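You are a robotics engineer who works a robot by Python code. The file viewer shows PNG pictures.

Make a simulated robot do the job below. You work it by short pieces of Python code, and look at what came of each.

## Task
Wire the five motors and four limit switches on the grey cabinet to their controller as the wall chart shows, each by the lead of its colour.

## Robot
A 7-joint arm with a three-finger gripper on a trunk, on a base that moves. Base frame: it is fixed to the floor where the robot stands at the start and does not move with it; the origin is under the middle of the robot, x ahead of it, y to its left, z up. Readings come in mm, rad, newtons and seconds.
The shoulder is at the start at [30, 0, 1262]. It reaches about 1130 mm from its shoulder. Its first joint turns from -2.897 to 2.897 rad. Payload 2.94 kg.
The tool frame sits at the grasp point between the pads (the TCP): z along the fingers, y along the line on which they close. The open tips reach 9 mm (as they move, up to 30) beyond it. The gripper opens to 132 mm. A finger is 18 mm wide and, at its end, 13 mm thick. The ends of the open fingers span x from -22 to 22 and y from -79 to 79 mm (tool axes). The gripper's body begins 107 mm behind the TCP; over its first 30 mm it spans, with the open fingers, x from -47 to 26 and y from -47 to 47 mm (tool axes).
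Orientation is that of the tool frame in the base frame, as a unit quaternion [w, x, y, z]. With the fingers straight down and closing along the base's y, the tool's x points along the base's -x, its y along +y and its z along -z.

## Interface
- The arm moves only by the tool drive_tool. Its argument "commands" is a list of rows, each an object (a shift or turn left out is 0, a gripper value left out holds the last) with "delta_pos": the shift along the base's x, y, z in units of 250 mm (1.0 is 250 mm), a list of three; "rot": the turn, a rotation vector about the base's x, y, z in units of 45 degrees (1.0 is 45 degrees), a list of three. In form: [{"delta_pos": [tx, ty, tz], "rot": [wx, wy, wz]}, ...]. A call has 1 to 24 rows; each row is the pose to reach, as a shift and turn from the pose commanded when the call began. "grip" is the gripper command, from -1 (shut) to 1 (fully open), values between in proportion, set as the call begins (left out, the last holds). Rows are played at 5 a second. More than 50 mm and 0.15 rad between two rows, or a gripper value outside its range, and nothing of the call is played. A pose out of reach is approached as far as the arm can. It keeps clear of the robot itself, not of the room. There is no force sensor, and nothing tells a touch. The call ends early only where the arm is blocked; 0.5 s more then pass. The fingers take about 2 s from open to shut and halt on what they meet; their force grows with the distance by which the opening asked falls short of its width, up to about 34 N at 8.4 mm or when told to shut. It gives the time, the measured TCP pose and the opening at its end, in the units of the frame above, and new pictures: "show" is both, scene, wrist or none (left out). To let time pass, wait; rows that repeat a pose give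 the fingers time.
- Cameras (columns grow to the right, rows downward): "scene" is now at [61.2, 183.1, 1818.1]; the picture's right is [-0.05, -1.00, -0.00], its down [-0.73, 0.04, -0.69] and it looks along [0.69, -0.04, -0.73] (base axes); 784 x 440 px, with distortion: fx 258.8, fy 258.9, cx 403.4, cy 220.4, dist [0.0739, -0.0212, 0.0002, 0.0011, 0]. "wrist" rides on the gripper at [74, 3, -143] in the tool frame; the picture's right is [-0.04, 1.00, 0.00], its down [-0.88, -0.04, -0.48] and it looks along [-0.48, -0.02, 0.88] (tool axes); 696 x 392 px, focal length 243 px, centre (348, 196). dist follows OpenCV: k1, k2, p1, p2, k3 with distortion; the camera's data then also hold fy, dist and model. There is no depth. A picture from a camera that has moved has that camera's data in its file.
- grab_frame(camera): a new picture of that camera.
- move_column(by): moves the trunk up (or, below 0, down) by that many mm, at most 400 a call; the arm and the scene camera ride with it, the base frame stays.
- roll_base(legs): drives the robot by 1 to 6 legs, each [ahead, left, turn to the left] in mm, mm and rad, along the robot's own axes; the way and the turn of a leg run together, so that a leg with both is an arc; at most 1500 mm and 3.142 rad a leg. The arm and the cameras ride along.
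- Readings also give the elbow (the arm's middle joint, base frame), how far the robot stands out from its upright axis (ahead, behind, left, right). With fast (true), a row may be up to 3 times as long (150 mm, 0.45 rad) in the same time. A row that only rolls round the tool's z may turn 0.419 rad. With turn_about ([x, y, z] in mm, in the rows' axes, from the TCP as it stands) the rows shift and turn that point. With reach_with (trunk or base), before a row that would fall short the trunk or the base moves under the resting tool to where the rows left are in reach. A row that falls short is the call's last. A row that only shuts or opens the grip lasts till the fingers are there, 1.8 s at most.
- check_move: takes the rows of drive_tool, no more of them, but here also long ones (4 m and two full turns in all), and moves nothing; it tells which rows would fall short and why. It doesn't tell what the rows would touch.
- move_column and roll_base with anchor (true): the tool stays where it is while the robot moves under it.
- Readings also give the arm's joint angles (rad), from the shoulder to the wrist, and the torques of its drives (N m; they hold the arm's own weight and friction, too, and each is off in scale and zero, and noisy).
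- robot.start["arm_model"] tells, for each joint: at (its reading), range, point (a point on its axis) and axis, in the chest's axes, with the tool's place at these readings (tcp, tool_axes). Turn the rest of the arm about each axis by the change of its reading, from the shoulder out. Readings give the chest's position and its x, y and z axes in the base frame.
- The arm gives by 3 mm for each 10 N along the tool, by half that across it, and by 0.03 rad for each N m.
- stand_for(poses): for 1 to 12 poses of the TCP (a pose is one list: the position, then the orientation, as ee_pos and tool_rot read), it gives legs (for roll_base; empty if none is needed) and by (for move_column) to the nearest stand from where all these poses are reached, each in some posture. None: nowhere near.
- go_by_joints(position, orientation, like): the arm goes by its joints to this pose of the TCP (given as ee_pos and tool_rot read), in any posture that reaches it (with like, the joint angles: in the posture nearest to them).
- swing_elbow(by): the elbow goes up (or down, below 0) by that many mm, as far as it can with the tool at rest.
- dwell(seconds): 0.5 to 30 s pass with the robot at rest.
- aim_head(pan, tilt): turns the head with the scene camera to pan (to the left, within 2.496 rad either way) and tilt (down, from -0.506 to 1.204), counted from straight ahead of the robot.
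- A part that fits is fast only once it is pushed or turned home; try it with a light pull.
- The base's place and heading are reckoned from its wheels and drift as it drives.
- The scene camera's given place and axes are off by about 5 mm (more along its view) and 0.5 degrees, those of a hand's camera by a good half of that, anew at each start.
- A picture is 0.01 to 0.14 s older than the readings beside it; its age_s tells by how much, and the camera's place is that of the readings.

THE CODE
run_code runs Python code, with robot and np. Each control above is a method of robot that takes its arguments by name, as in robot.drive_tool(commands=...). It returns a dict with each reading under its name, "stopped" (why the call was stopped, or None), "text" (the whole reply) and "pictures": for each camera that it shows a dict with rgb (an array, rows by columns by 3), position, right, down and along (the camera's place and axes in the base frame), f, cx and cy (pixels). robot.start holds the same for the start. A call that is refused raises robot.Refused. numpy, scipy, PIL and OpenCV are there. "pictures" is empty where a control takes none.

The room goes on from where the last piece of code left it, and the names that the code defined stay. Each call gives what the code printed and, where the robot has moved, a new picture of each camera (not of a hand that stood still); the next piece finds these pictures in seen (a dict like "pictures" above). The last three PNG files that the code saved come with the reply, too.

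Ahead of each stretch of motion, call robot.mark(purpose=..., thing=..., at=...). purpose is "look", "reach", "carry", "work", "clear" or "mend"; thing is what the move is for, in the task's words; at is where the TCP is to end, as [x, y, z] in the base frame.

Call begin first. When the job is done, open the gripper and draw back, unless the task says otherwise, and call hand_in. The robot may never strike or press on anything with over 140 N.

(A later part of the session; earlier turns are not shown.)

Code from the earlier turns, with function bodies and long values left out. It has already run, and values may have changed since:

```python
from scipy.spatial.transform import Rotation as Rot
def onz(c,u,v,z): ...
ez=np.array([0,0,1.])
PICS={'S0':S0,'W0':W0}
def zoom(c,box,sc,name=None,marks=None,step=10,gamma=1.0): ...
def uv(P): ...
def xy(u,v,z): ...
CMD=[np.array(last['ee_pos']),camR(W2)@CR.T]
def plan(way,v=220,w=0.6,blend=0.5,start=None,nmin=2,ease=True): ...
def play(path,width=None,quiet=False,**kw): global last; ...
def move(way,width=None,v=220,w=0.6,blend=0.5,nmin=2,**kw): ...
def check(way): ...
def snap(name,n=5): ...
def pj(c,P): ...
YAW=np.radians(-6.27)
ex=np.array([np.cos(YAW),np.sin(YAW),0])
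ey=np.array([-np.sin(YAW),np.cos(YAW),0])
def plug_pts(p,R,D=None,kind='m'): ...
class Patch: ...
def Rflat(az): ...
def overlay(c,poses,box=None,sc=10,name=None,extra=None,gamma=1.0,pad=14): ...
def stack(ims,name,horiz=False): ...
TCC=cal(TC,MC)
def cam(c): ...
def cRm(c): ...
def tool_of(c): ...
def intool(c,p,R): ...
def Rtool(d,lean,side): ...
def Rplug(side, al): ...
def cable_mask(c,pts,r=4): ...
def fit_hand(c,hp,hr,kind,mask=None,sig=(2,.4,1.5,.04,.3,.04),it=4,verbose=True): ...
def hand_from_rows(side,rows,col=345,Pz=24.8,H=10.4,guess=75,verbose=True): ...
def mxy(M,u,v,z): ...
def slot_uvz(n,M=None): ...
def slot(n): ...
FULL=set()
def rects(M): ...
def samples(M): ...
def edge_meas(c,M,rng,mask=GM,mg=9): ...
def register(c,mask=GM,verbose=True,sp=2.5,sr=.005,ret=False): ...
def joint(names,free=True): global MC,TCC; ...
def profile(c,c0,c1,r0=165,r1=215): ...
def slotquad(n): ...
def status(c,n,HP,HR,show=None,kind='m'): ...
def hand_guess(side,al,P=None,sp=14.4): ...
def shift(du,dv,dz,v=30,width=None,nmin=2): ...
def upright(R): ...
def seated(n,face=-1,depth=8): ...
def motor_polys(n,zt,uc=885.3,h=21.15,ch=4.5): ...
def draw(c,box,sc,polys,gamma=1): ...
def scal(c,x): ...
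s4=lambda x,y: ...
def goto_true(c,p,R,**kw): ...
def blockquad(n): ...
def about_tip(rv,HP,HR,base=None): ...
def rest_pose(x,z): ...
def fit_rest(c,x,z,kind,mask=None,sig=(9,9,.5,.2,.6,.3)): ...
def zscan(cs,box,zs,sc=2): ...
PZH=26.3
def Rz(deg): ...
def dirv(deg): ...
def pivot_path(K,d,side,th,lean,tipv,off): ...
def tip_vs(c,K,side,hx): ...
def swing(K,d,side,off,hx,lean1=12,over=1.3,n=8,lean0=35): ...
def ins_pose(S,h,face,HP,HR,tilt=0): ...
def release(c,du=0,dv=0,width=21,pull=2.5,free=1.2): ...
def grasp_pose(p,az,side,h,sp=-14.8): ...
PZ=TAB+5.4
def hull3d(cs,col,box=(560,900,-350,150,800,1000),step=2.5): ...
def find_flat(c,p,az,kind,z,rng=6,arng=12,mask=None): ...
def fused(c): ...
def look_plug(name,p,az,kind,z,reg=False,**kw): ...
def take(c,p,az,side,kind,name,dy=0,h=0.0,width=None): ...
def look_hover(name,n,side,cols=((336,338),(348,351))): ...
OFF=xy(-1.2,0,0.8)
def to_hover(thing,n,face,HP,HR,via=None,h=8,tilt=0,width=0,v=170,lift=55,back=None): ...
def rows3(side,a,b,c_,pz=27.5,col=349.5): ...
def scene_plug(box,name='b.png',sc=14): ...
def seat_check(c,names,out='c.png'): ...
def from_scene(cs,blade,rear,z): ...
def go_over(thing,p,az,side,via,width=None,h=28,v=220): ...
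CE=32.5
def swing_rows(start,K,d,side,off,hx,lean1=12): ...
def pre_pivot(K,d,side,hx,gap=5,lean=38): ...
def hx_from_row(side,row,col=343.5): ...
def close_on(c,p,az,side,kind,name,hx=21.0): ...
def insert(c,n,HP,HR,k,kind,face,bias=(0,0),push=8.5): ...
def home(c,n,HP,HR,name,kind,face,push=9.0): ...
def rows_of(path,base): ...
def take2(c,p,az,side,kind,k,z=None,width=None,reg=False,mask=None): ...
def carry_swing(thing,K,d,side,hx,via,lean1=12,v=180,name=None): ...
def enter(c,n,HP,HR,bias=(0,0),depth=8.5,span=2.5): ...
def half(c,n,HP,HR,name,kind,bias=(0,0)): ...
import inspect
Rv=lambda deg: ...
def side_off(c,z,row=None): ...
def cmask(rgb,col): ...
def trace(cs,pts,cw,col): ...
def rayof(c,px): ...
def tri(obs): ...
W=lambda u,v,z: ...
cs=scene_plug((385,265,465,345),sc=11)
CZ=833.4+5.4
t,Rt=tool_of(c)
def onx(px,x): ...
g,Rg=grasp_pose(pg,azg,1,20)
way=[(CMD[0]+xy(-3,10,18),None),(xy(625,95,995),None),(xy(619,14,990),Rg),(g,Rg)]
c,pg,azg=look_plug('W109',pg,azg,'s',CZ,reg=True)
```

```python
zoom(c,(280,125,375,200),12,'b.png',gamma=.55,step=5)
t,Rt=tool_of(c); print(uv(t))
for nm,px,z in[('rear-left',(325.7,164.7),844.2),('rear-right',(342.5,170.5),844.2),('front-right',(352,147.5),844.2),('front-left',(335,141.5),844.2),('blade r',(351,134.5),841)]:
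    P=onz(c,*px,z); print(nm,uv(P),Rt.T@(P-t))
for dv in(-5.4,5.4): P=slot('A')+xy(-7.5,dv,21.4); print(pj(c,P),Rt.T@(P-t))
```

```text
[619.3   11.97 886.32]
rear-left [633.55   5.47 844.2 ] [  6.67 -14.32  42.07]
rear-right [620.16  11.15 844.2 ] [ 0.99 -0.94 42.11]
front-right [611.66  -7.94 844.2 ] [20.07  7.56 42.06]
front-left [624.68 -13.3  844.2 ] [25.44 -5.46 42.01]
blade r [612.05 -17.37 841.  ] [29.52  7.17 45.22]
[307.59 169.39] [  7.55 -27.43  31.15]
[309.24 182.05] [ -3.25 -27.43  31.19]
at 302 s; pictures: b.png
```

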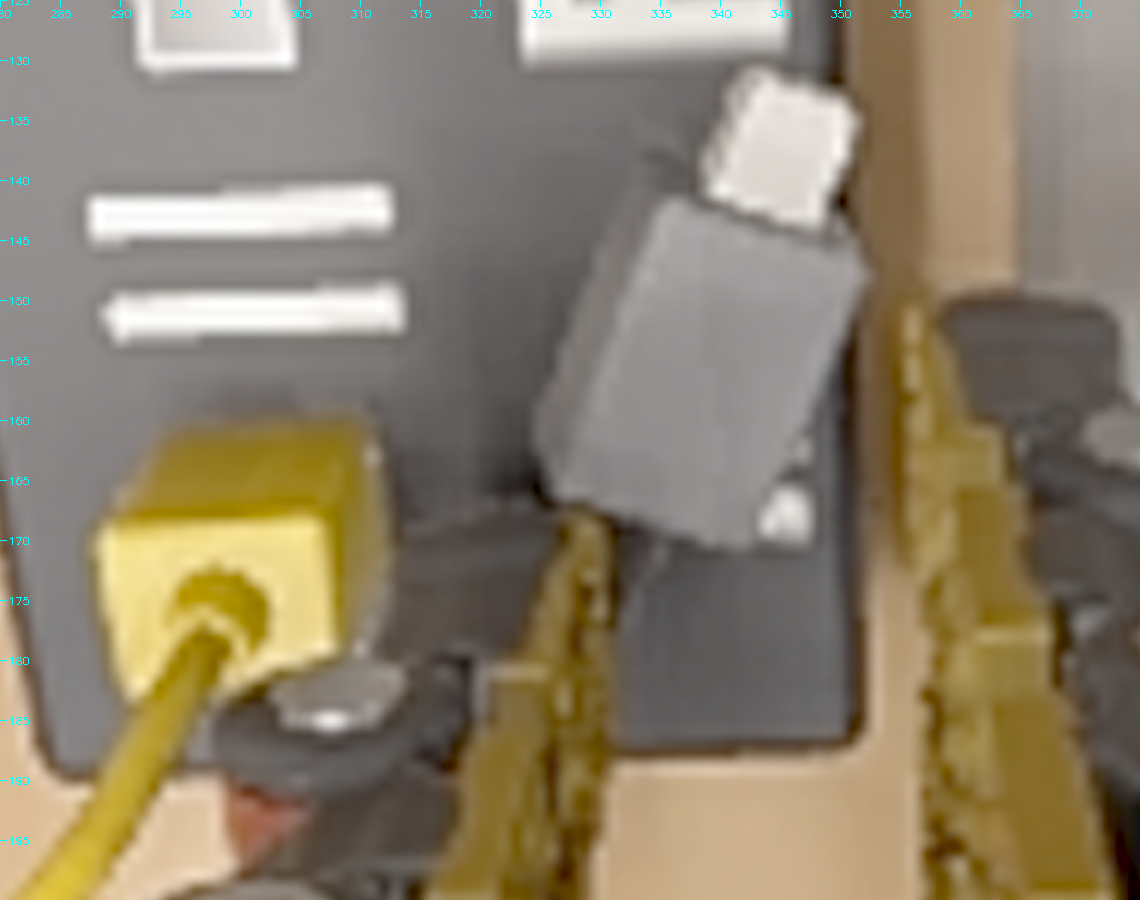

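```python
Rr=Rot.from_rotvec(-np.radians(2.5)*ey).as_matrix()   # top of the hand leans to the front
R1=Rr@CMD[1]; tipc=CMD[0]+CMD[1][:,2]*30
tgt=tipc+xy(1.6,-3.2,-8.5)-R1[:,2]*30; print(uv(tgt-CMD[0]),R1[:,2]@ex)
play([(CMD[0]+(tgt-CMD[0])*[.6,.6,.15],R1),(CMD[0]+(tgt-CMD[0])*[1,1,.4],R1),(CMD[0]+(tgt-CMD[0])*[1,1,.75],R1),(tgt,R1)],width=24)
c=register(cam(snap('W110')),verbose=False); t,Rt=tool_of(c); print(uv(t),last['joint torques'][:4])
zoom(c,(280,125,375,200),12,'b.png',gamma=.55,step=5)
for dv in(-5.4,5.4): P=slot('A')+xy(-7.5,dv,21.4); print(pj(c,P),Rt.T@(P-t))
p_,a_=find_flat(c,pg,azg,'s',CZ,rng=3,arng=6); print(uv(p_),np.degrees(a_-YAW)); print(np.round((plug_pts(p_,Rflat(a_),None,'s')[[1,3,5,7]]-t)@Rt,1))
```

```text
[ 0.29 -3.2  -8.53] 0.04361938736533601
t 303.4 uvz [620.12  10.89 878.3 ] err [-1.17  0.29  1.63] [ 0.14 -0.09  0.03] grip 23.5 q [ 0.15 -0.18  0.9   1.87  0.01  0.5  -1.62]
[619.84   9.41 878.17] [0.47, -13.5, -19.85, -9.82]
[308.86 176.02] [  4.9  -25.78  24.25]
[310.52 188.84] [ -5.9  -25.78  24.26]
[618.16 -11.19 838.8 ] -111.80564675960922
[[ -2.    2.2  33.9]
 [  3.6 -11.7  34.5]
 [ 17.9  10.1  33.5]
 [ 23.4  -3.8  34.1]]
at 304 s; pictures: scene, wrist, b.png
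```

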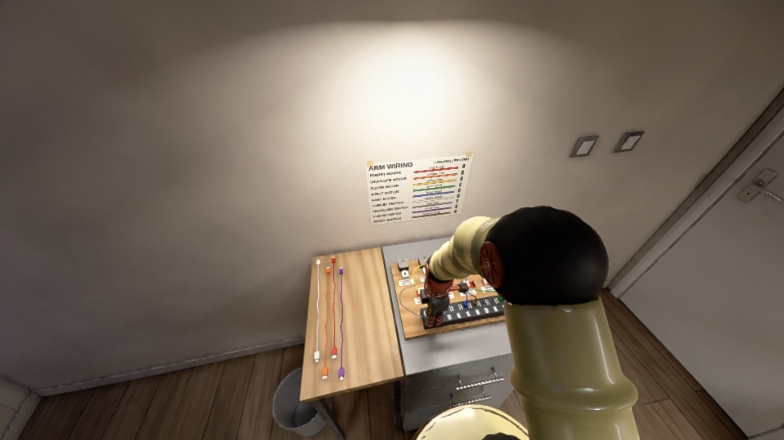

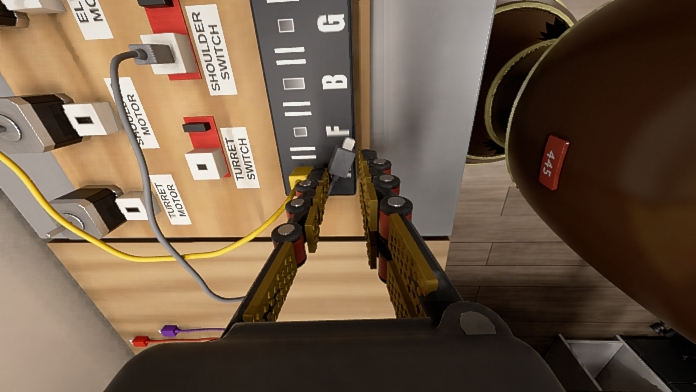

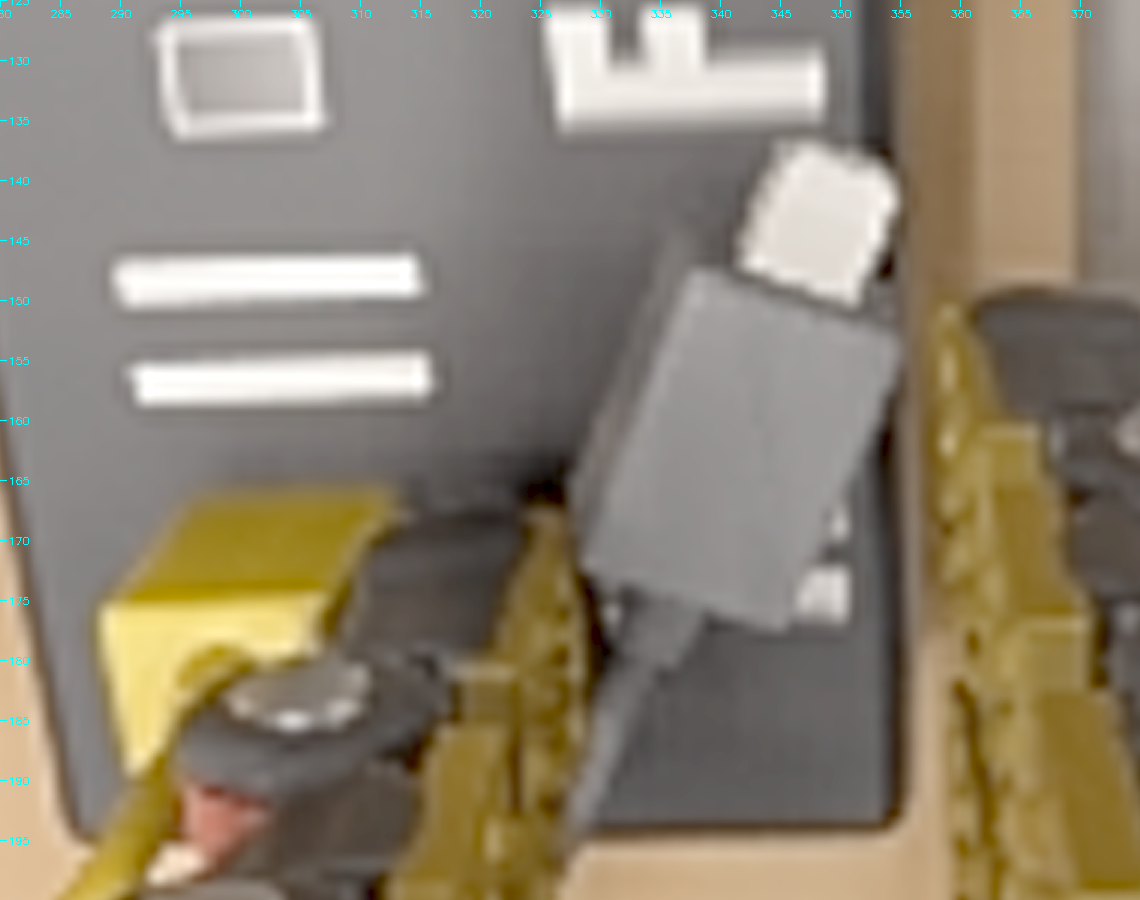

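```python
p0=CMD[0].copy()
play([(p0+xy(.8,0,-1.5),CMD[1]),(p0+xy(.8,0,-6),CMD[1]),(p0+xy(.3,0,-10.5),CMD[1]),(p0+xy(0,0,-12.4),CMD[1])])
print(last['joint torques'][:4])
play([(CMD[0].copy(),CMD[1])],width=11.5)
c=snap('W111'); pk=profile(c,341,346,146,158); row=max(pk,key=lambda a:a[1])[0]; hx=hx_from_row(1,row); print(hx,last['joint torques'][:4])
overlay(dict(TCC,rgb=c['rgb']),[(np.array([hx,0,PZH]),Rplug(1,0),'s')],sc=8,pad=12,name='a.png',gamma=.7);
```

```text
t 304.9 uvz [620.44  10.72 864.7 ] err [-0.85  0.12  0.43] [ 0.14 -0.09  0.11] grip 23.5 q [ 0.15 -0.15  0.92  1.86  0.01  0.47 -1.62]
[0.86, -14.19, -20.06, -9.27]
t 306.7 uvz [620.09  10.28 864.9 ] err [-1.21 -0.32  0.63] [ 0.05  0.15 -0.05] grip 15.2 q [ 0.15 -0.15  0.92  1.86  0.01  0.48 -1.61]
edges col 343.5: 150.3(160) 151.7(78)
23.721400335877874 [0.47, -14.01, -19.75, -9.4]
at 307 s; pictures: scene, wrist, a.png
```

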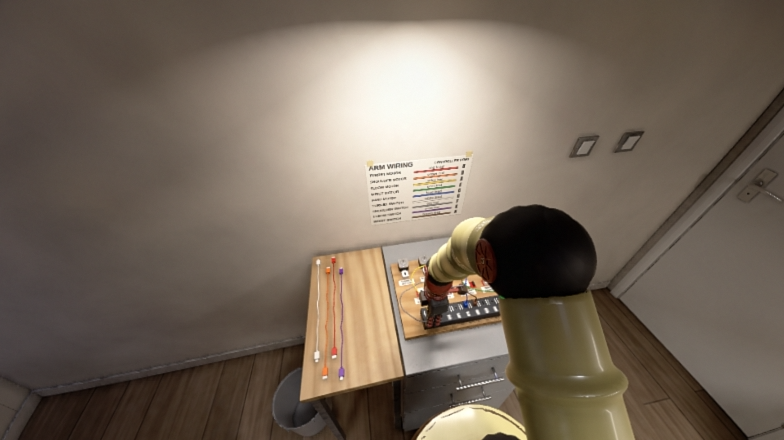

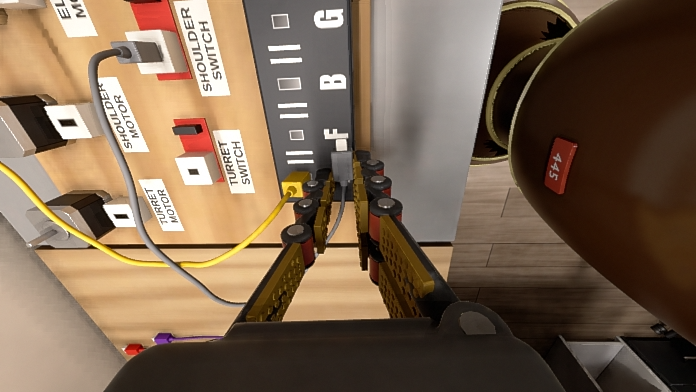

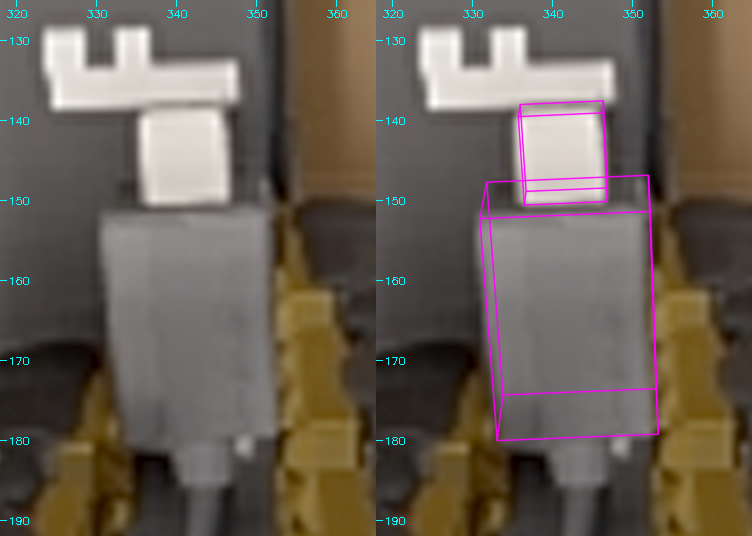

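```python
K=xy(627,CE,828.9); pre,Rp=pre_pivot(K,-ey,1,hx)
for p,R in [(pre,Rp)]+swing_rows(pre,K,-ey,1,OFF,hx-.7,8):
    p=p+OFF; print(uv(p),[np.round(uv(p+R@np.array(a)))[1:].astype(int).tolist() for a in[(10.5,-20,31),(10.5,-27,0),(10.5,-27,-25),(10.5,-27,-51),(26,-47,-107),(74,0,-143)]],'dbl tip',np.round(uv(p+R@np.array([22,10,31.8])),1))
```

```text
[627.   47.6 865.5] [[58, 835], [39, 859], [24, 879], [8, 899], [-39, 934], [-99, 933]] dbl tip [617.   49.8 826.9]
[627.    44.82 865.28] [[56, 834], [37, 859], [21, 879], [5, 899], [-42, 934], [-102, 932]] dbl tip [617.   47.1 826.7]
[627.    40.55 865.07] [[51, 834], [32, 859], [17, 878], [1, 899], [-46, 933], [-106, 932]] dbl tip [617.   42.8 826.5]
[627.    37.47 867.01] [[48, 836], [29, 861], [14, 880], [-2, 901], [-49, 935], [-109, 934]] dbl tip [617.   39.7 828.4]
[627.    35.88 870.48] [[46, 839], [27, 864], [13, 885], [-3, 906], [-48, 942], [-108, 943]] dbl tip [617.   36.8 831.8]
[627.    35.36 874.31] [[42, 842], [26, 869], [13, 890], [0, 913], [-42, 953], [-102, 959]] dbl tip [617.   32.9 835.7]
[627.    35.52 877.61] [[39, 845], [26, 873], [16, 896], [5, 920], [-32, 965], [-90, 978]] dbl tip [617.   28.4 839.6]
[627.    36.23 879.97] [[34, 847], [26, 877], [19, 901], [12, 926], [-17, 976], [-73, 998]] dbl tip [617.   23.5 843.4]
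[627.    36.58 880.97] [[30, 849], [26, 880], [23, 904], [19, 930], [-4, 983], [-57, 1012]] dbl tip [617.   19.2 846.4]
at 307 s; pictures: none, as the robot has not moved
```

```python
pre,Rp=pre_pivot(K,-ey,1,hx); robot.mark(purpose='mend',thing='grey lead, plug swung upright again',at=pre.tolist())
way=[(CMD[0]+xy(-2,6,14),None),(pre+xy(-2,10,24),Rp),(pre,Rp)]; check(way)
play(plan(way,v=120,w=.7),quiet=True); play(swing_rows(pre,K,-ey,1,OFF,hx-.7,8))
c=snap('W112'); profile(c,336,338,150,190); profile(c,348,351,150,190); zoom(c,(324,150,364,190),9,'a.png',gamma=.65,step=5);
```

```text
every row is in reach
t 310.9 uvz [626.96  37.5  881.5 ] err [-1.24  0.92  1.33] [-0.04 -0.05  0.01] grip 15.2 q [ 0.17 -0.13  0.89  1.82  0.26  0.59 -1.85]
edges col 337.0: 155.9(13) 157.9(122) 159.6(141) 161.2(18) 165.1(55) 166.8(22) 169.6(24) 177.5(24) 179.4(119) 180.8(27)
edges col 349.5: 155.1(16) 157.3(203) 158.8(164) 162.1(13) 163.9(82) 165.9(12) 177.3(72) 178.5(159) 179.8(40)
at 311 s; pictures: scene, wrist, a.png
```

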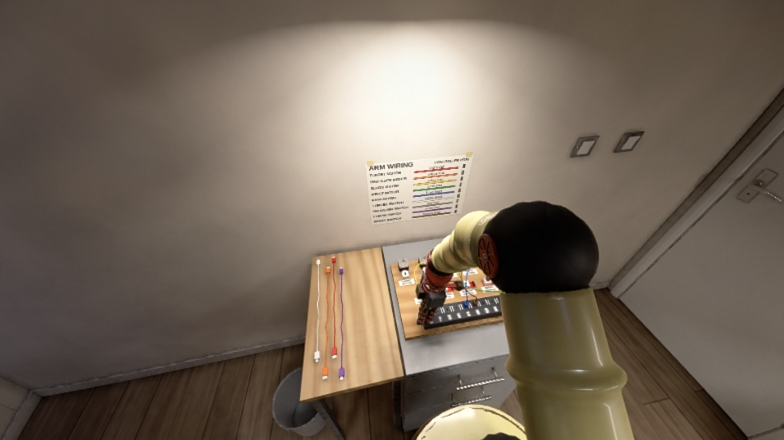

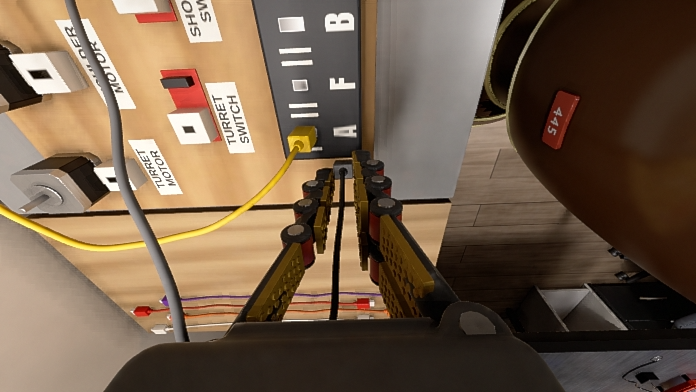

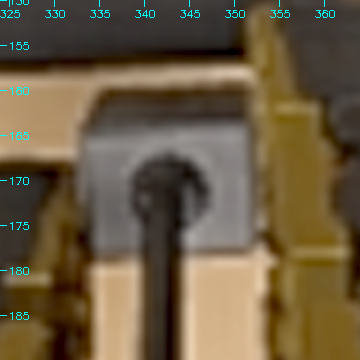

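```python
HP,HR=rows3(1,158.8,163.9,178.3,pz=30)
g,Rg=ins_pose(slot('F'),8,-1,HP,HR,0); print(uv(g),Rg)
g=g-OFF; robot.mark(purpose='mend',thing='grey lead, plug back to port F',at=(g-16*ez).tolist())
way=[(CMD[0]+xy(-1,4,28),None),(g+xy(-26,0,16),Rg),(g+12*ez,Rg),(g,Rg)]; check(way); move(way,v=90,w=.6,width=0)
c=look_hover('W113','F',1)
```

```text
P x,z, swing [ 6.82 29.99 99.46] res [ 0.04  0.19 -0.21 -0.01  0.44] tip [ 3.13  0.   52.09]
[654.11 -12.44 892.55] [[-0.11 -0.99 -0.02]
 [-0.98  0.11 -0.16]
 [ 0.16  0.   -0.99]]
every row is in reach
t 313.2 uvz [653.85 -13.17 894.1 ] err [-1.46 -0.73  2.35] [-0.04 -0.11  0.1 ] grip 14.9 q [ 0.1  -0.09  0.85  1.77 -0.28  0.63 -1.33]
reg n 216 med px 0.13 corr [-0.2  -0.34  0.29] [ 0.11  0.08 -0.02]
edges col 337.0: 158.4(106) 159.8(90) 163.9(44) 165.2(48) 166.7(17) 169.6(14) 177.5(16) 179.5(112) 183.4(125) 185.6(136) 192.5(68)
edges col 349.5: 157.8(45) 159.5(52) 164.0(56) 170.8(15) 174.3(21) 177.4(37) 178.8(12) 180.8(22) 182.5(182) 185.5(183) 191.3(17) 192.5(59) 193.7(15)
at 313 s; pictures: scene, wrist, a.png
```

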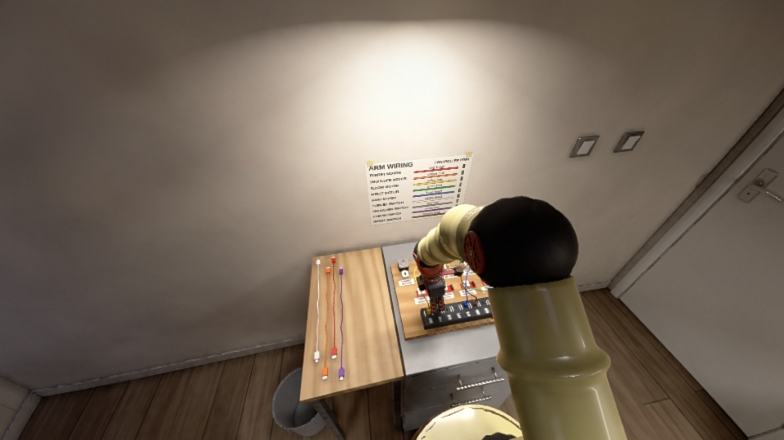

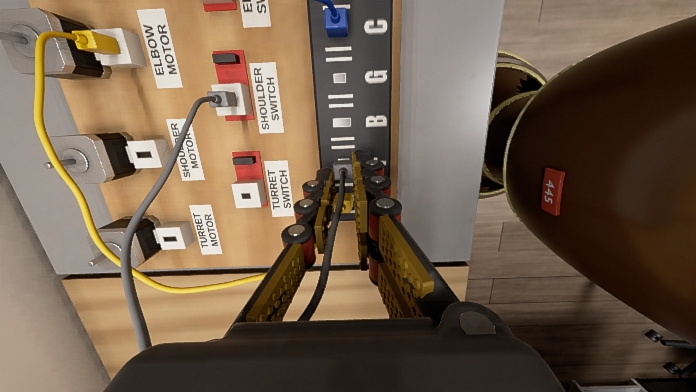

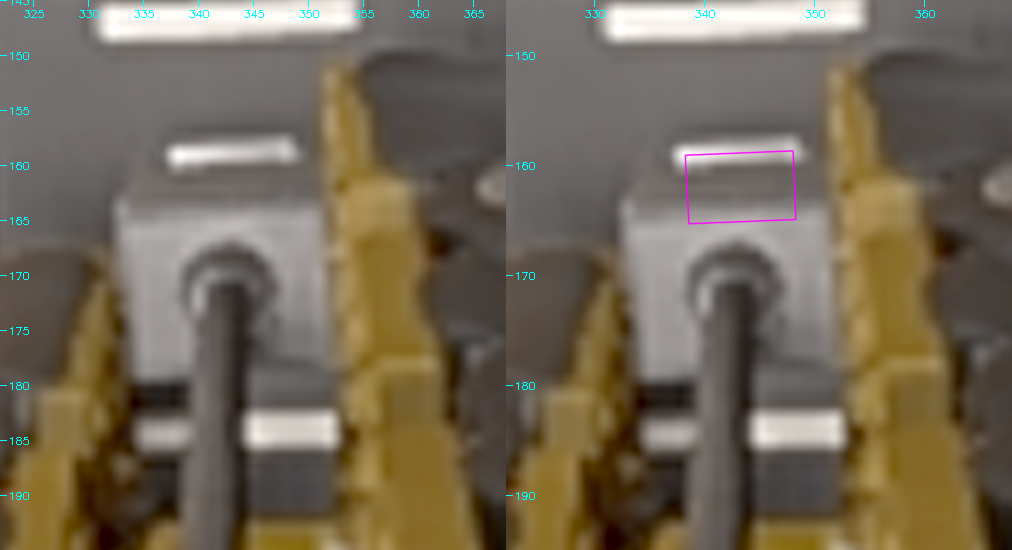

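```python
HP,HR=rows3(1,159.8,164.7,179.5,pz=30,col=337.5)
c=insert(c,'F',HP,HR,114,'s',-1); profile(c,336,338,150,190);
```

```text
P x,z, swing [ 6.47 29.83 99.63] res [ 0.14  0.95 -1.11 -0.24  0.32] tip [ 2.72  0.   51.92]
tip-slot uvz [-0.52  0.27  8.82] tilt u,v deg -0.1 0.2 twist 0.0 tool-cmd [-1.65 -0.18  1.52]
half [-0.34, -13.84, -17.14, -8.95]
edges col 349.5: 158.5(26) 163.7(69) 171.3(15) 174.5(23) 177.9(56) 179.6(146) 182.6(164)
tip-slot uvz [ 0.18 -0.42 -5.1 ] tilt u,v deg -0.1 -0.1 twist -0.1 tool-cmd [-1.39 -0.34  4.86]
home [-1.58, -7.84, -13.58, -7.84]
edges col 349.5: 158.6(32) 162.0(14) 163.6(92) 171.6(13) 174.5(20) 178.3(61) 180.2(158) 183.3(131) 184.9(14)
tip-slot uvz [ 0.23 -0.04 -7.73] tilt u,v deg -0.1 -0.4 twist -0.2 tool-cmd [-1.38  0.3  10.67]
edges col 337.0: 151.5(218) 153.1(17) 159.5(32) 160.9(12) 163.7(38) 165.4(70) 166.8(21) 171.4(23) 179.4(107) 180.7(76) 183.6(111) 188.5(96)
at 316 s; pictures: scene, wrist, a.png
```

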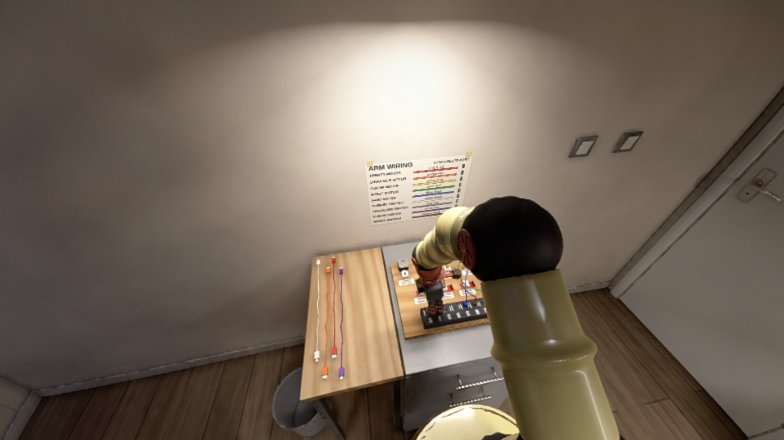

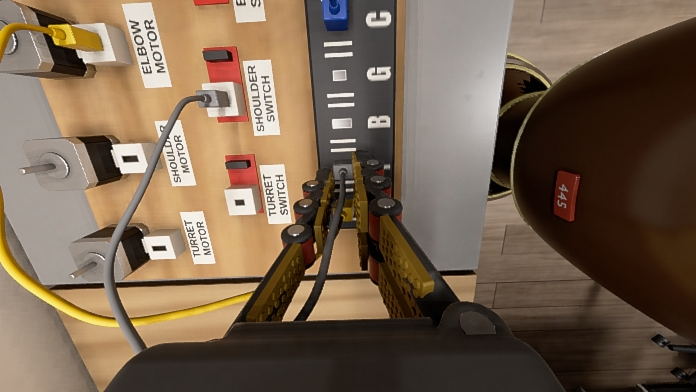

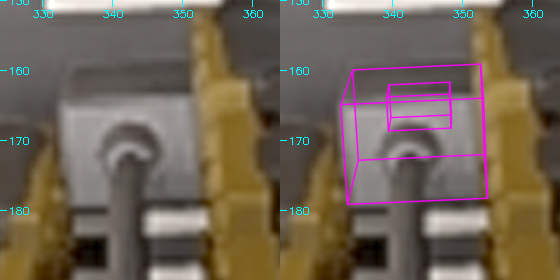

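```python
release(c,width=24,free=1.4)
FULL.add('F')
move([(CMD[0]+xy(0,-6,16),None),(CMD[0]+xy(-3,-32,34),None)],v=70)
c=register(cam(snap('W116')),verbose=False)
seat_check(c,[('A',-1),('F',-1),('S2',-1),('M3',-1)])
cs=scene_plug((385,255,475,335),sc=11)
```

```text
t 316.7 uvz [654.38 -13.41 876.6 ] err [-1.45 -0.71 -1.11] [ 0.02  0.13 -0.01] grip 15.1 q [ 0.1  -0.06  0.87  1.76 -0.29  0.6  -1.31]
light pull: hand rose -0.3 mm [0.6, -18.01, -24.03, -10.83]
open 23.4 317.7
t 319.4 uvz [650.15 -43.56 912.4 ] err [-2.69  1.15  0.69] [0.11 0.06 0.  ] grip 23.4 q [ 0.17 -0.11  0.82  1.78 -0.27  0.65 -1.42]
at 319 s; pictures: scene, wrist, c.png, b.png
```

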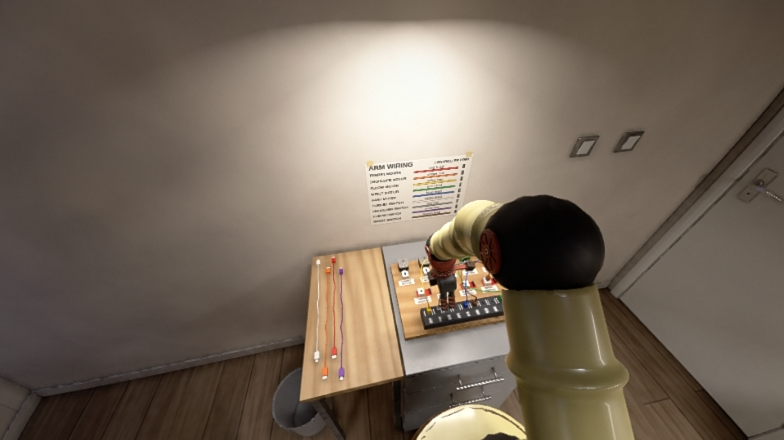

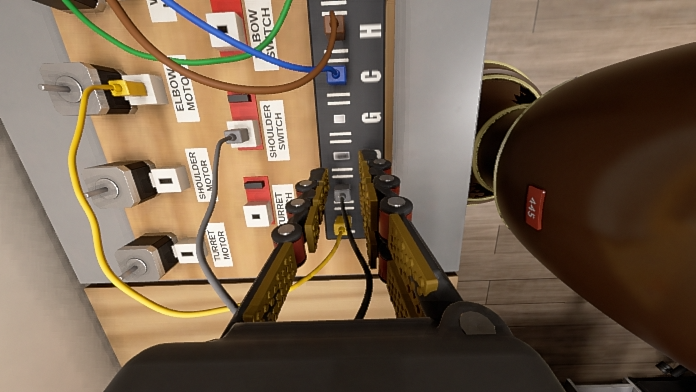

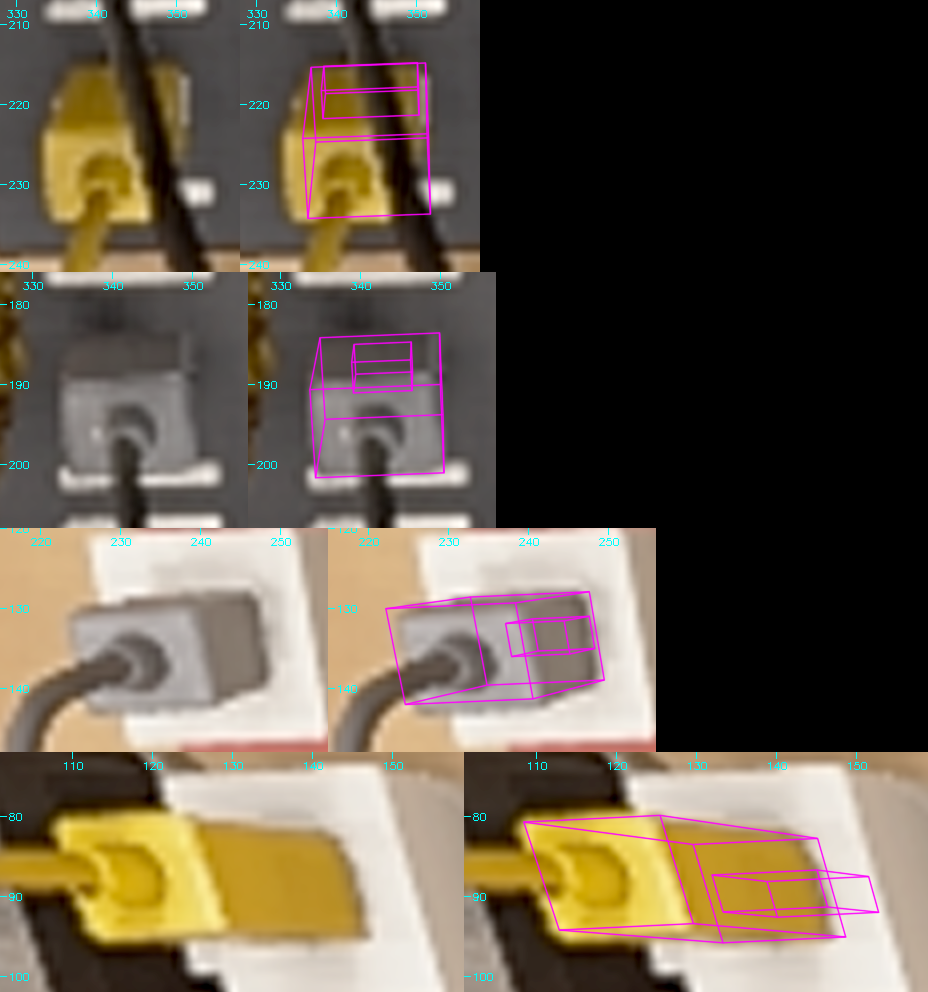

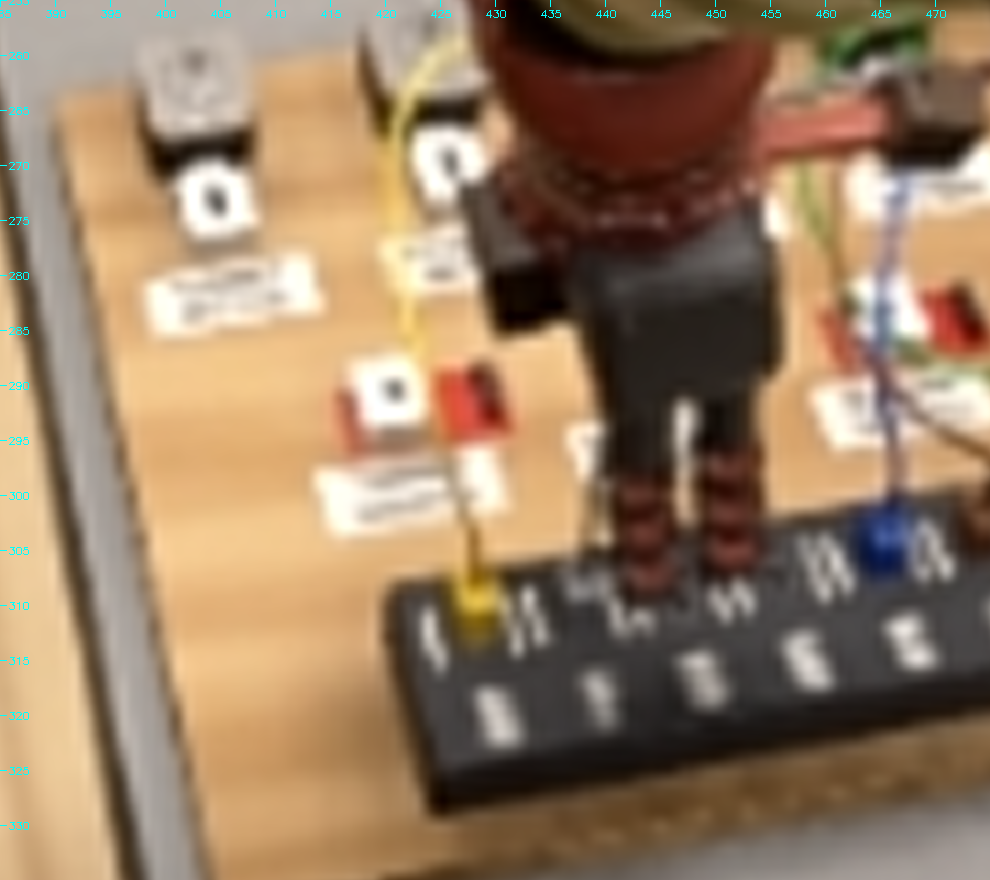

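```python
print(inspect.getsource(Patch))
ims=[]
for k in['W107','W109','W112','W116']:
    cc=register(cam(PICS[k]),verbose=False); ims.append(overlay(cc,[(*seated('A',-1),'m')],sc=9,gamma=.7,pad=8))
stack(ims,'a.png')
```

```text
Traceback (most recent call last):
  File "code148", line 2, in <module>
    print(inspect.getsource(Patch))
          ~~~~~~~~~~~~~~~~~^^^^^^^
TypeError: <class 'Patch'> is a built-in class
at 319 s; pictures: none, as the robot has not moved
```

```python
ims=[]
for k in['W107','W109','W112','W116']:
    cc=register(cam(PICS[k]),verbose=False); ims.append(overlay(cc,[(*seated('A',-1),'m')],sc=9,gamma=.7,pad=8))
stack(ims,'a.png')
```

```text
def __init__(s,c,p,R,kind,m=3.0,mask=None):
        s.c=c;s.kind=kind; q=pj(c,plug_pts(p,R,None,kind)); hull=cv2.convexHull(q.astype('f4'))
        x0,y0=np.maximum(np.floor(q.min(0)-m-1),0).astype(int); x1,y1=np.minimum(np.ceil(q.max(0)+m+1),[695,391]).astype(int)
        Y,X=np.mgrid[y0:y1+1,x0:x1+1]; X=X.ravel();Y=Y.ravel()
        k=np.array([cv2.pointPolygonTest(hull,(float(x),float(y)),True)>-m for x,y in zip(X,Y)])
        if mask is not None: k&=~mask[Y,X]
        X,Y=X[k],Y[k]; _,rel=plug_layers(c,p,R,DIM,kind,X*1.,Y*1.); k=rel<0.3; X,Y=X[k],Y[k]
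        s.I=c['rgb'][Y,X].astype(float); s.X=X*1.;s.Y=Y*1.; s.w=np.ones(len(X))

at 319 s; pictures: a.png
```

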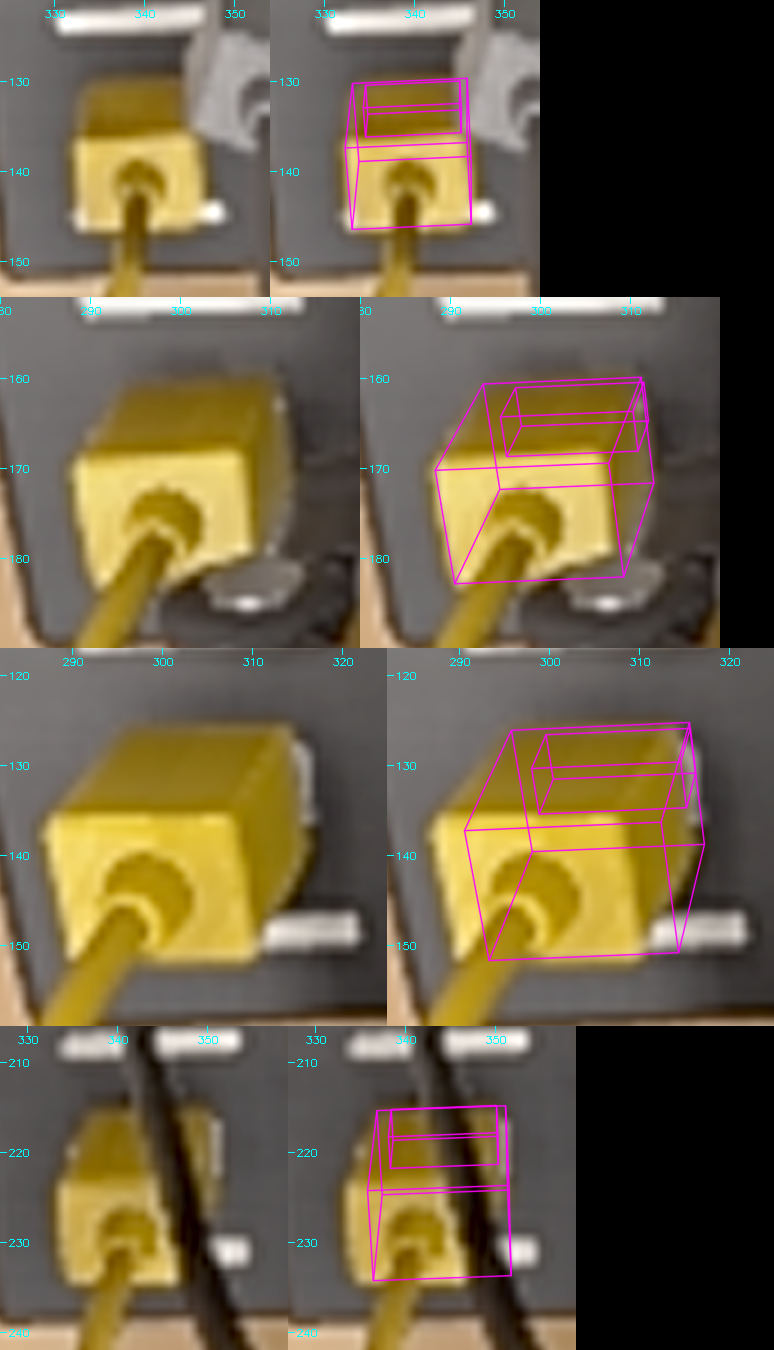

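```python
Ra=Rtool(-ey,-18,1); print(Ra)
piv=slot('A')+xy(0,0,14.5); ga=piv-Ra@np.array([6.5,0,26.5]); print(uv(ga))
robot.mark(purpose='mend',thing='yellow plug in port A, straightened and pressed home',at=ga.tolist())
g1=ga-Ra[:,2]*24+xy(1,0,0)-OFF
way=[(CMD[0]+xy(-22,-10,10),None),(xy(598,-50,935),None),(xy(598,55,940),Ra),(g1-Ra[:,2]*32+xy(-4,6,0),Ra),(g1,Ra)]; check(way); move(way,v=150,w=.6,width=24)
c=register(cam(snap('W117'))); t,Rt=tool_of(c); print(uv(t),Rt.T@(piv-t))
overlay(c,[(*seated('A',-1),'m')],sc=8,gamma=.7,pad=22,name='a.png');
```

```text
[[-0.1  -0.99 -0.03]
 [-0.95  0.11 -0.31]
 [ 0.31  0.   -0.95]]
[654.17  24.31 871.38]
every row is in reach
t 322.0 uvz [656.74  32.82 898.  ] err [0.37 1.09 4.59] [0.23 0.02 0.11] grip 23.4 q [-0.09 -0.06  0.85  1.73 -0.47  0.73 -1.  ]
reg n 225 med px 0.14 corr [-0.35 -0.79  0.54] [ 0.15  0.32 -0.03]
[655.92  32.89 896.8 ] [ 6.92  1.55 53.31]
at 322 s; pictures: scene, wrist, a.png
```

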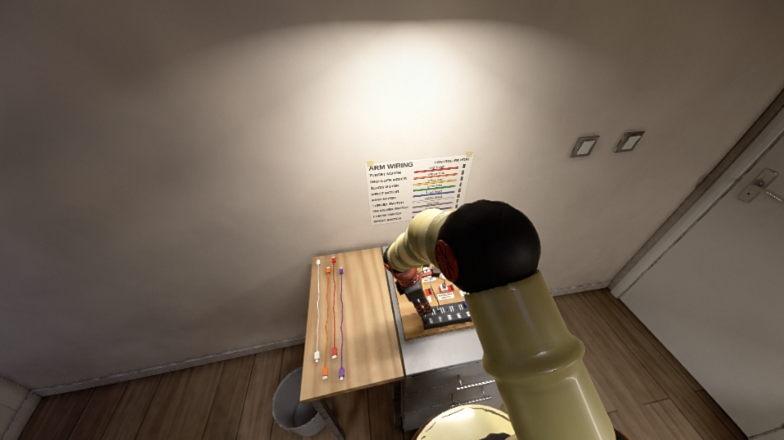

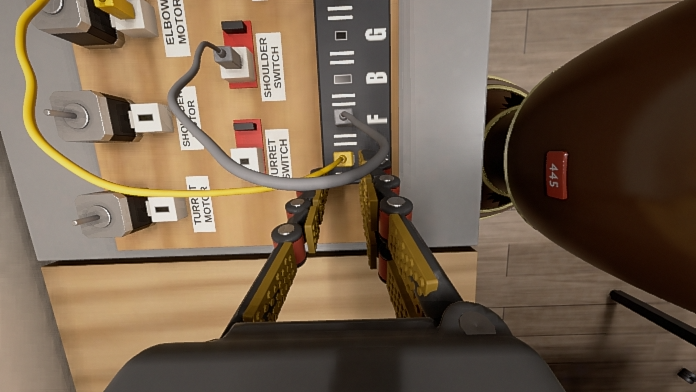

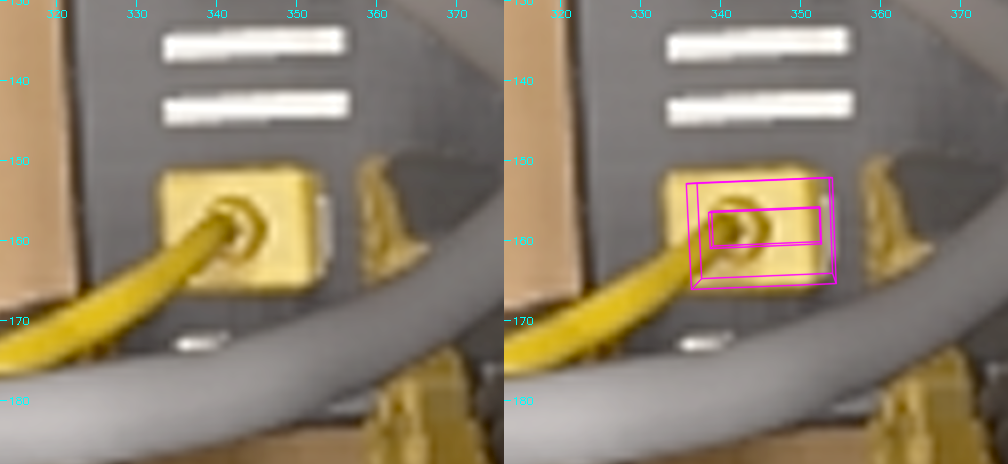

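```python
piv=slot('A')+xy(0.4,0,16.5); ga=piv-Rt@np.array([6.5,0,26.5]); g=CMD[0]+ga-t+xy(0,0,1.2); print(uv(g-CMD[0]))
move([(g,None)],v=50)
c=register(cam(snap('W118')),verbose=False); t,Rt=tool_of(c); print(uv(t),Rt.T@(piv-t),last['joint torques'][:4])
if abs((Rt.T@(piv-t))[1])<1.6 and abs((Rt.T@(piv-t))[2]-26.5)<2.5:
    d=(Rt.T@(piv-0.4*ex-t))[1]
    play([(CMD[0]+Rt[:,1]*d,CMD[1])],width=0)
    if last['grip_width']>17: play([(CMD[0].copy(),CMD[1])]*3)
    c=register(cam(snap('W119')),verbose=False); t,Rt=tool_of(c); print(uv(t),uv(t-CMD[0]),last['joint torques'][:4])
overlay(c,[(*seated('A',-1),'m')],sc=8,gamma=.7,pad=14,name='a.png');
```

```text
[ -1.25  -8.63 -22.18]
t 323.2 uvz [653.36  23.3  873.5 ] err [-1.75  0.19  2.27] [ 0.16 -0.06  0.12] grip 23.4 q [-0.07 -0.03  0.88  1.73 -0.5   0.68 -0.98]
[653.73  24.78 874.14] [ 6.78 -0.85 27.35] [0.83, -16.62, -21.24, -10.13]
t 324.1 uvz [655.34  23.61 872.6 ] err [-0.23  0.51  1.37] [0.08 0.01 0.11] grip 14.8 q [-0.07 -0.03  0.89  1.73 -0.5   0.68 -0.98]
[654.4   24.29 872.85] [-1.17  1.18  1.63] [0.9, -17.57, -21.59, -9.17]
at 324 s; pictures: scene, wrist, a.png
```

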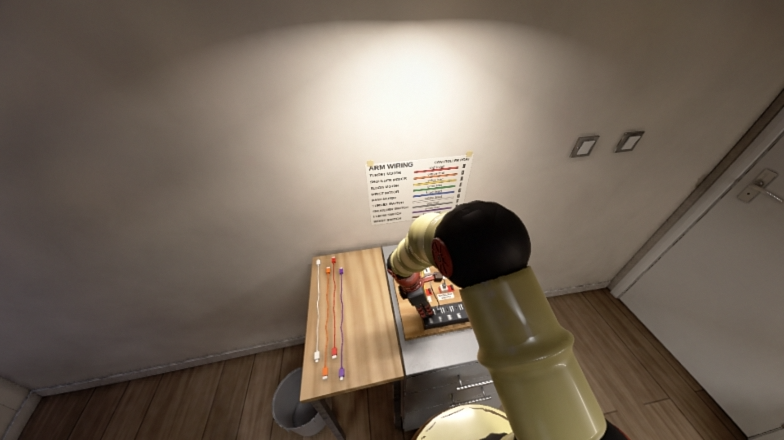

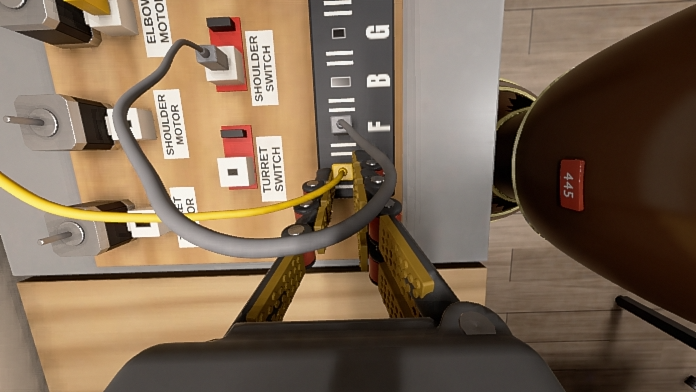

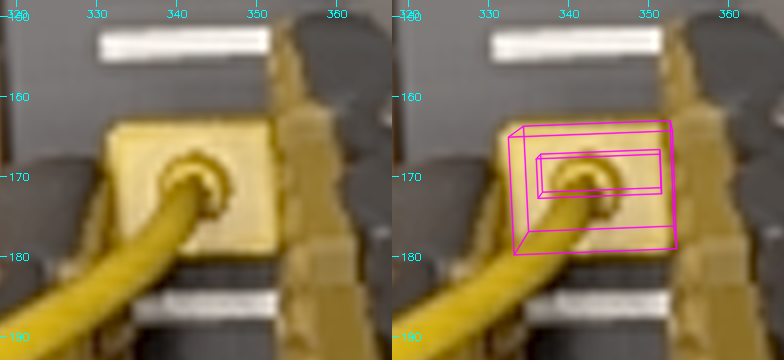

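```python
z0=t[2]; p0=CMD[0].copy(); play([(p0+xy(-.4,0,-10*k),CMD[1]) for k in(.37,.74,1)],quiet=True)
c=register(cam(snap('W120')),verbose=False); t,Rt=tool_of(c); print(uv(t),'sank %.1f'%(z0-t[2]),uv(t-CMD[0]),last['joint torques'][:4])
im1=overlay(c,[(*seated('A',-1),'m')],sc=8,gamma=.7,pad=14)
release(c,width=23,free=1.5)
c=register(cam(snap('W121')),verbose=False); stack([im1,overlay(c,[(*seated('A',-1),'m')],sc=8,gamma=.7,pad=14)],'a.png');
```

```text
[654.32  24.59 871.42] sank 1.4 [-0.85  1.49 10.19] [-0.42, -8.33, -13.66, -7.26]
t 326.2 uvz [653.77  25.05 871.7 ] err [-1.39  1.94 -0.72] [0.25 0.04 0.2 ] grip 14.8 q [-0.07 -0.03  0.89  1.73 -0.5   0.67 -0.98]
light pull: hand rose 0.4 mm [-0.44, -19.26, -23.23, -9.71]
open 22.7 327.9
at 328 s; pictures: scene, wrist, a.png
```

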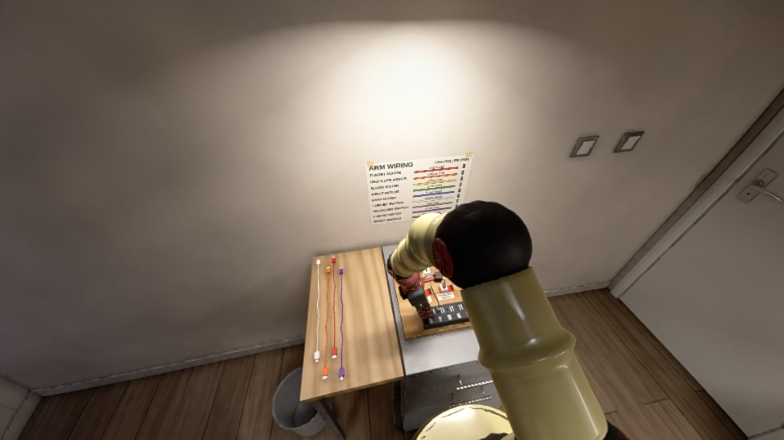

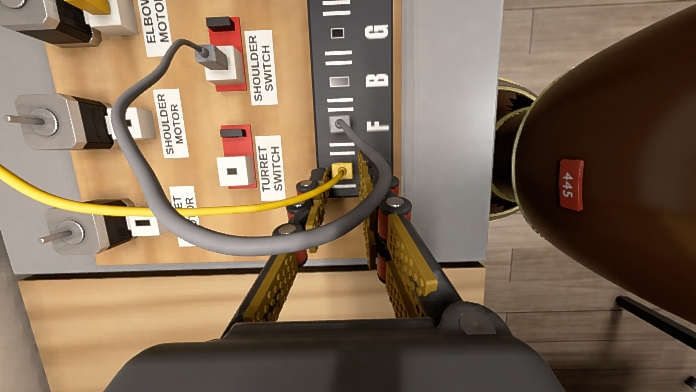

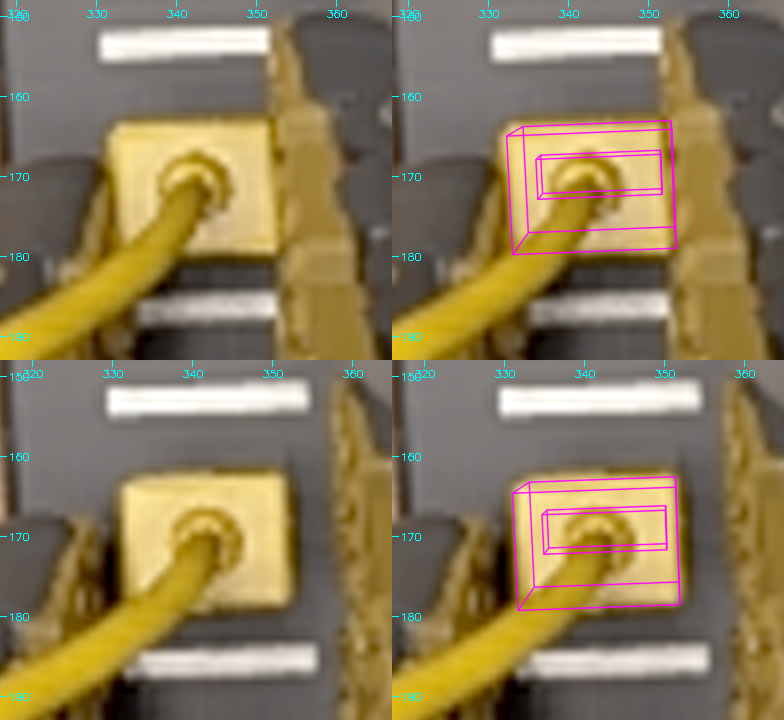

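```python
pg=xy(946.6,311.6,PZ); azg=YAW
go_over('purple lead',pg,azg,-1,[(CMD[0]+xy(0,14,18),None),(CMD[0]+xy(0,75,55),None),(xy(790,250,930),Rv(222))],width=24,h=16)
c,pg,azg=look_plug('W122',pg,azg,'s',PZ)
```

```text
every row is in reach
t 332.0 uvz [922.75 311.04 824.4 ] err [-2.55 -0.56 -0.9 ] [ 0.11  0.01 -0.04] grip 23.7 q [-0.28  0.81  0.49  0.84  0.    0.99  0.38]
plug [945.86 312.24 782.9 ] az -0.9 in tool [-22.44   0.68  42.6 ] true-cmd [-1.87 -0.08  0.21]
at 332 s; pictures: scene, wrist, a.png
```

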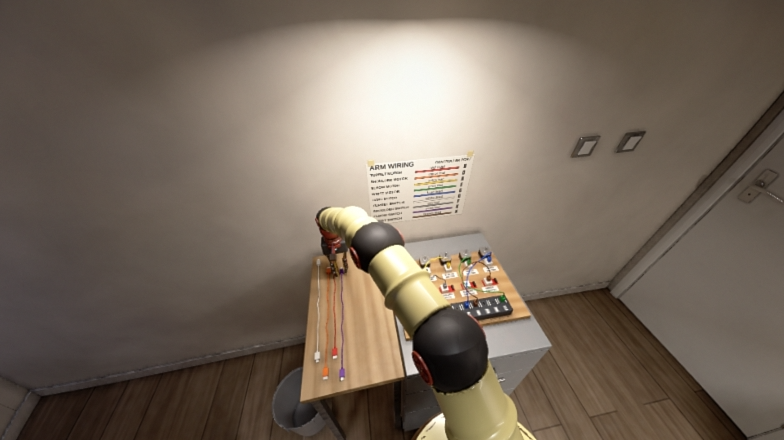

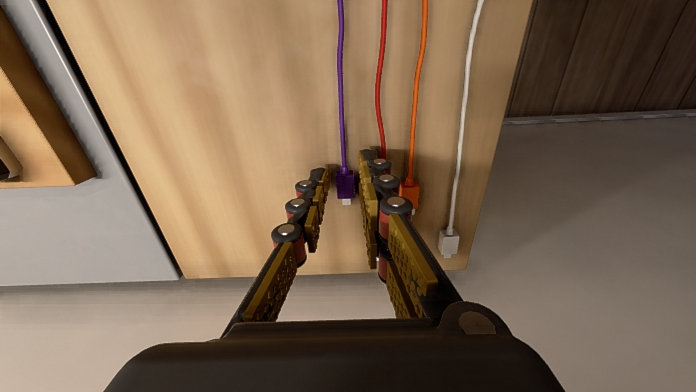

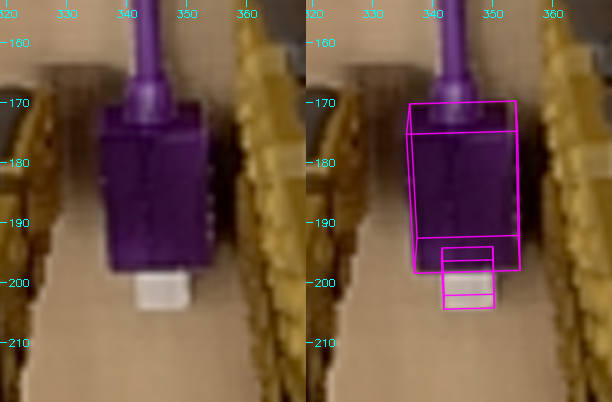

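```python
hx=take2(c,pg,azg,-1,'s',123)
cs=scene_plug((395,235,530,345),sc=8)
```

```text
low look [946.24 312.84 782.9 ] az -0.9 [-20.64   0.05  29.64]
last step [-0.37  0.05 -3.55]
t 334.8 uvz [925.02 314.2  808.1 ] err [-1.34  1.52 -0.44] [-0.34  0.26 -0.22] grip 15.2 q [-0.28  0.85  0.49  0.82 -0.    0.98  0.41]
edges col 343.5: 204.5(12) 206.5(184) 208.0(19) 211.2(18) 212.6(84)
hx 20.9 [0.71, -35.59, -26.86, -12.9]
at 335 s; pictures: scene, wrist, a.png, b.png
```

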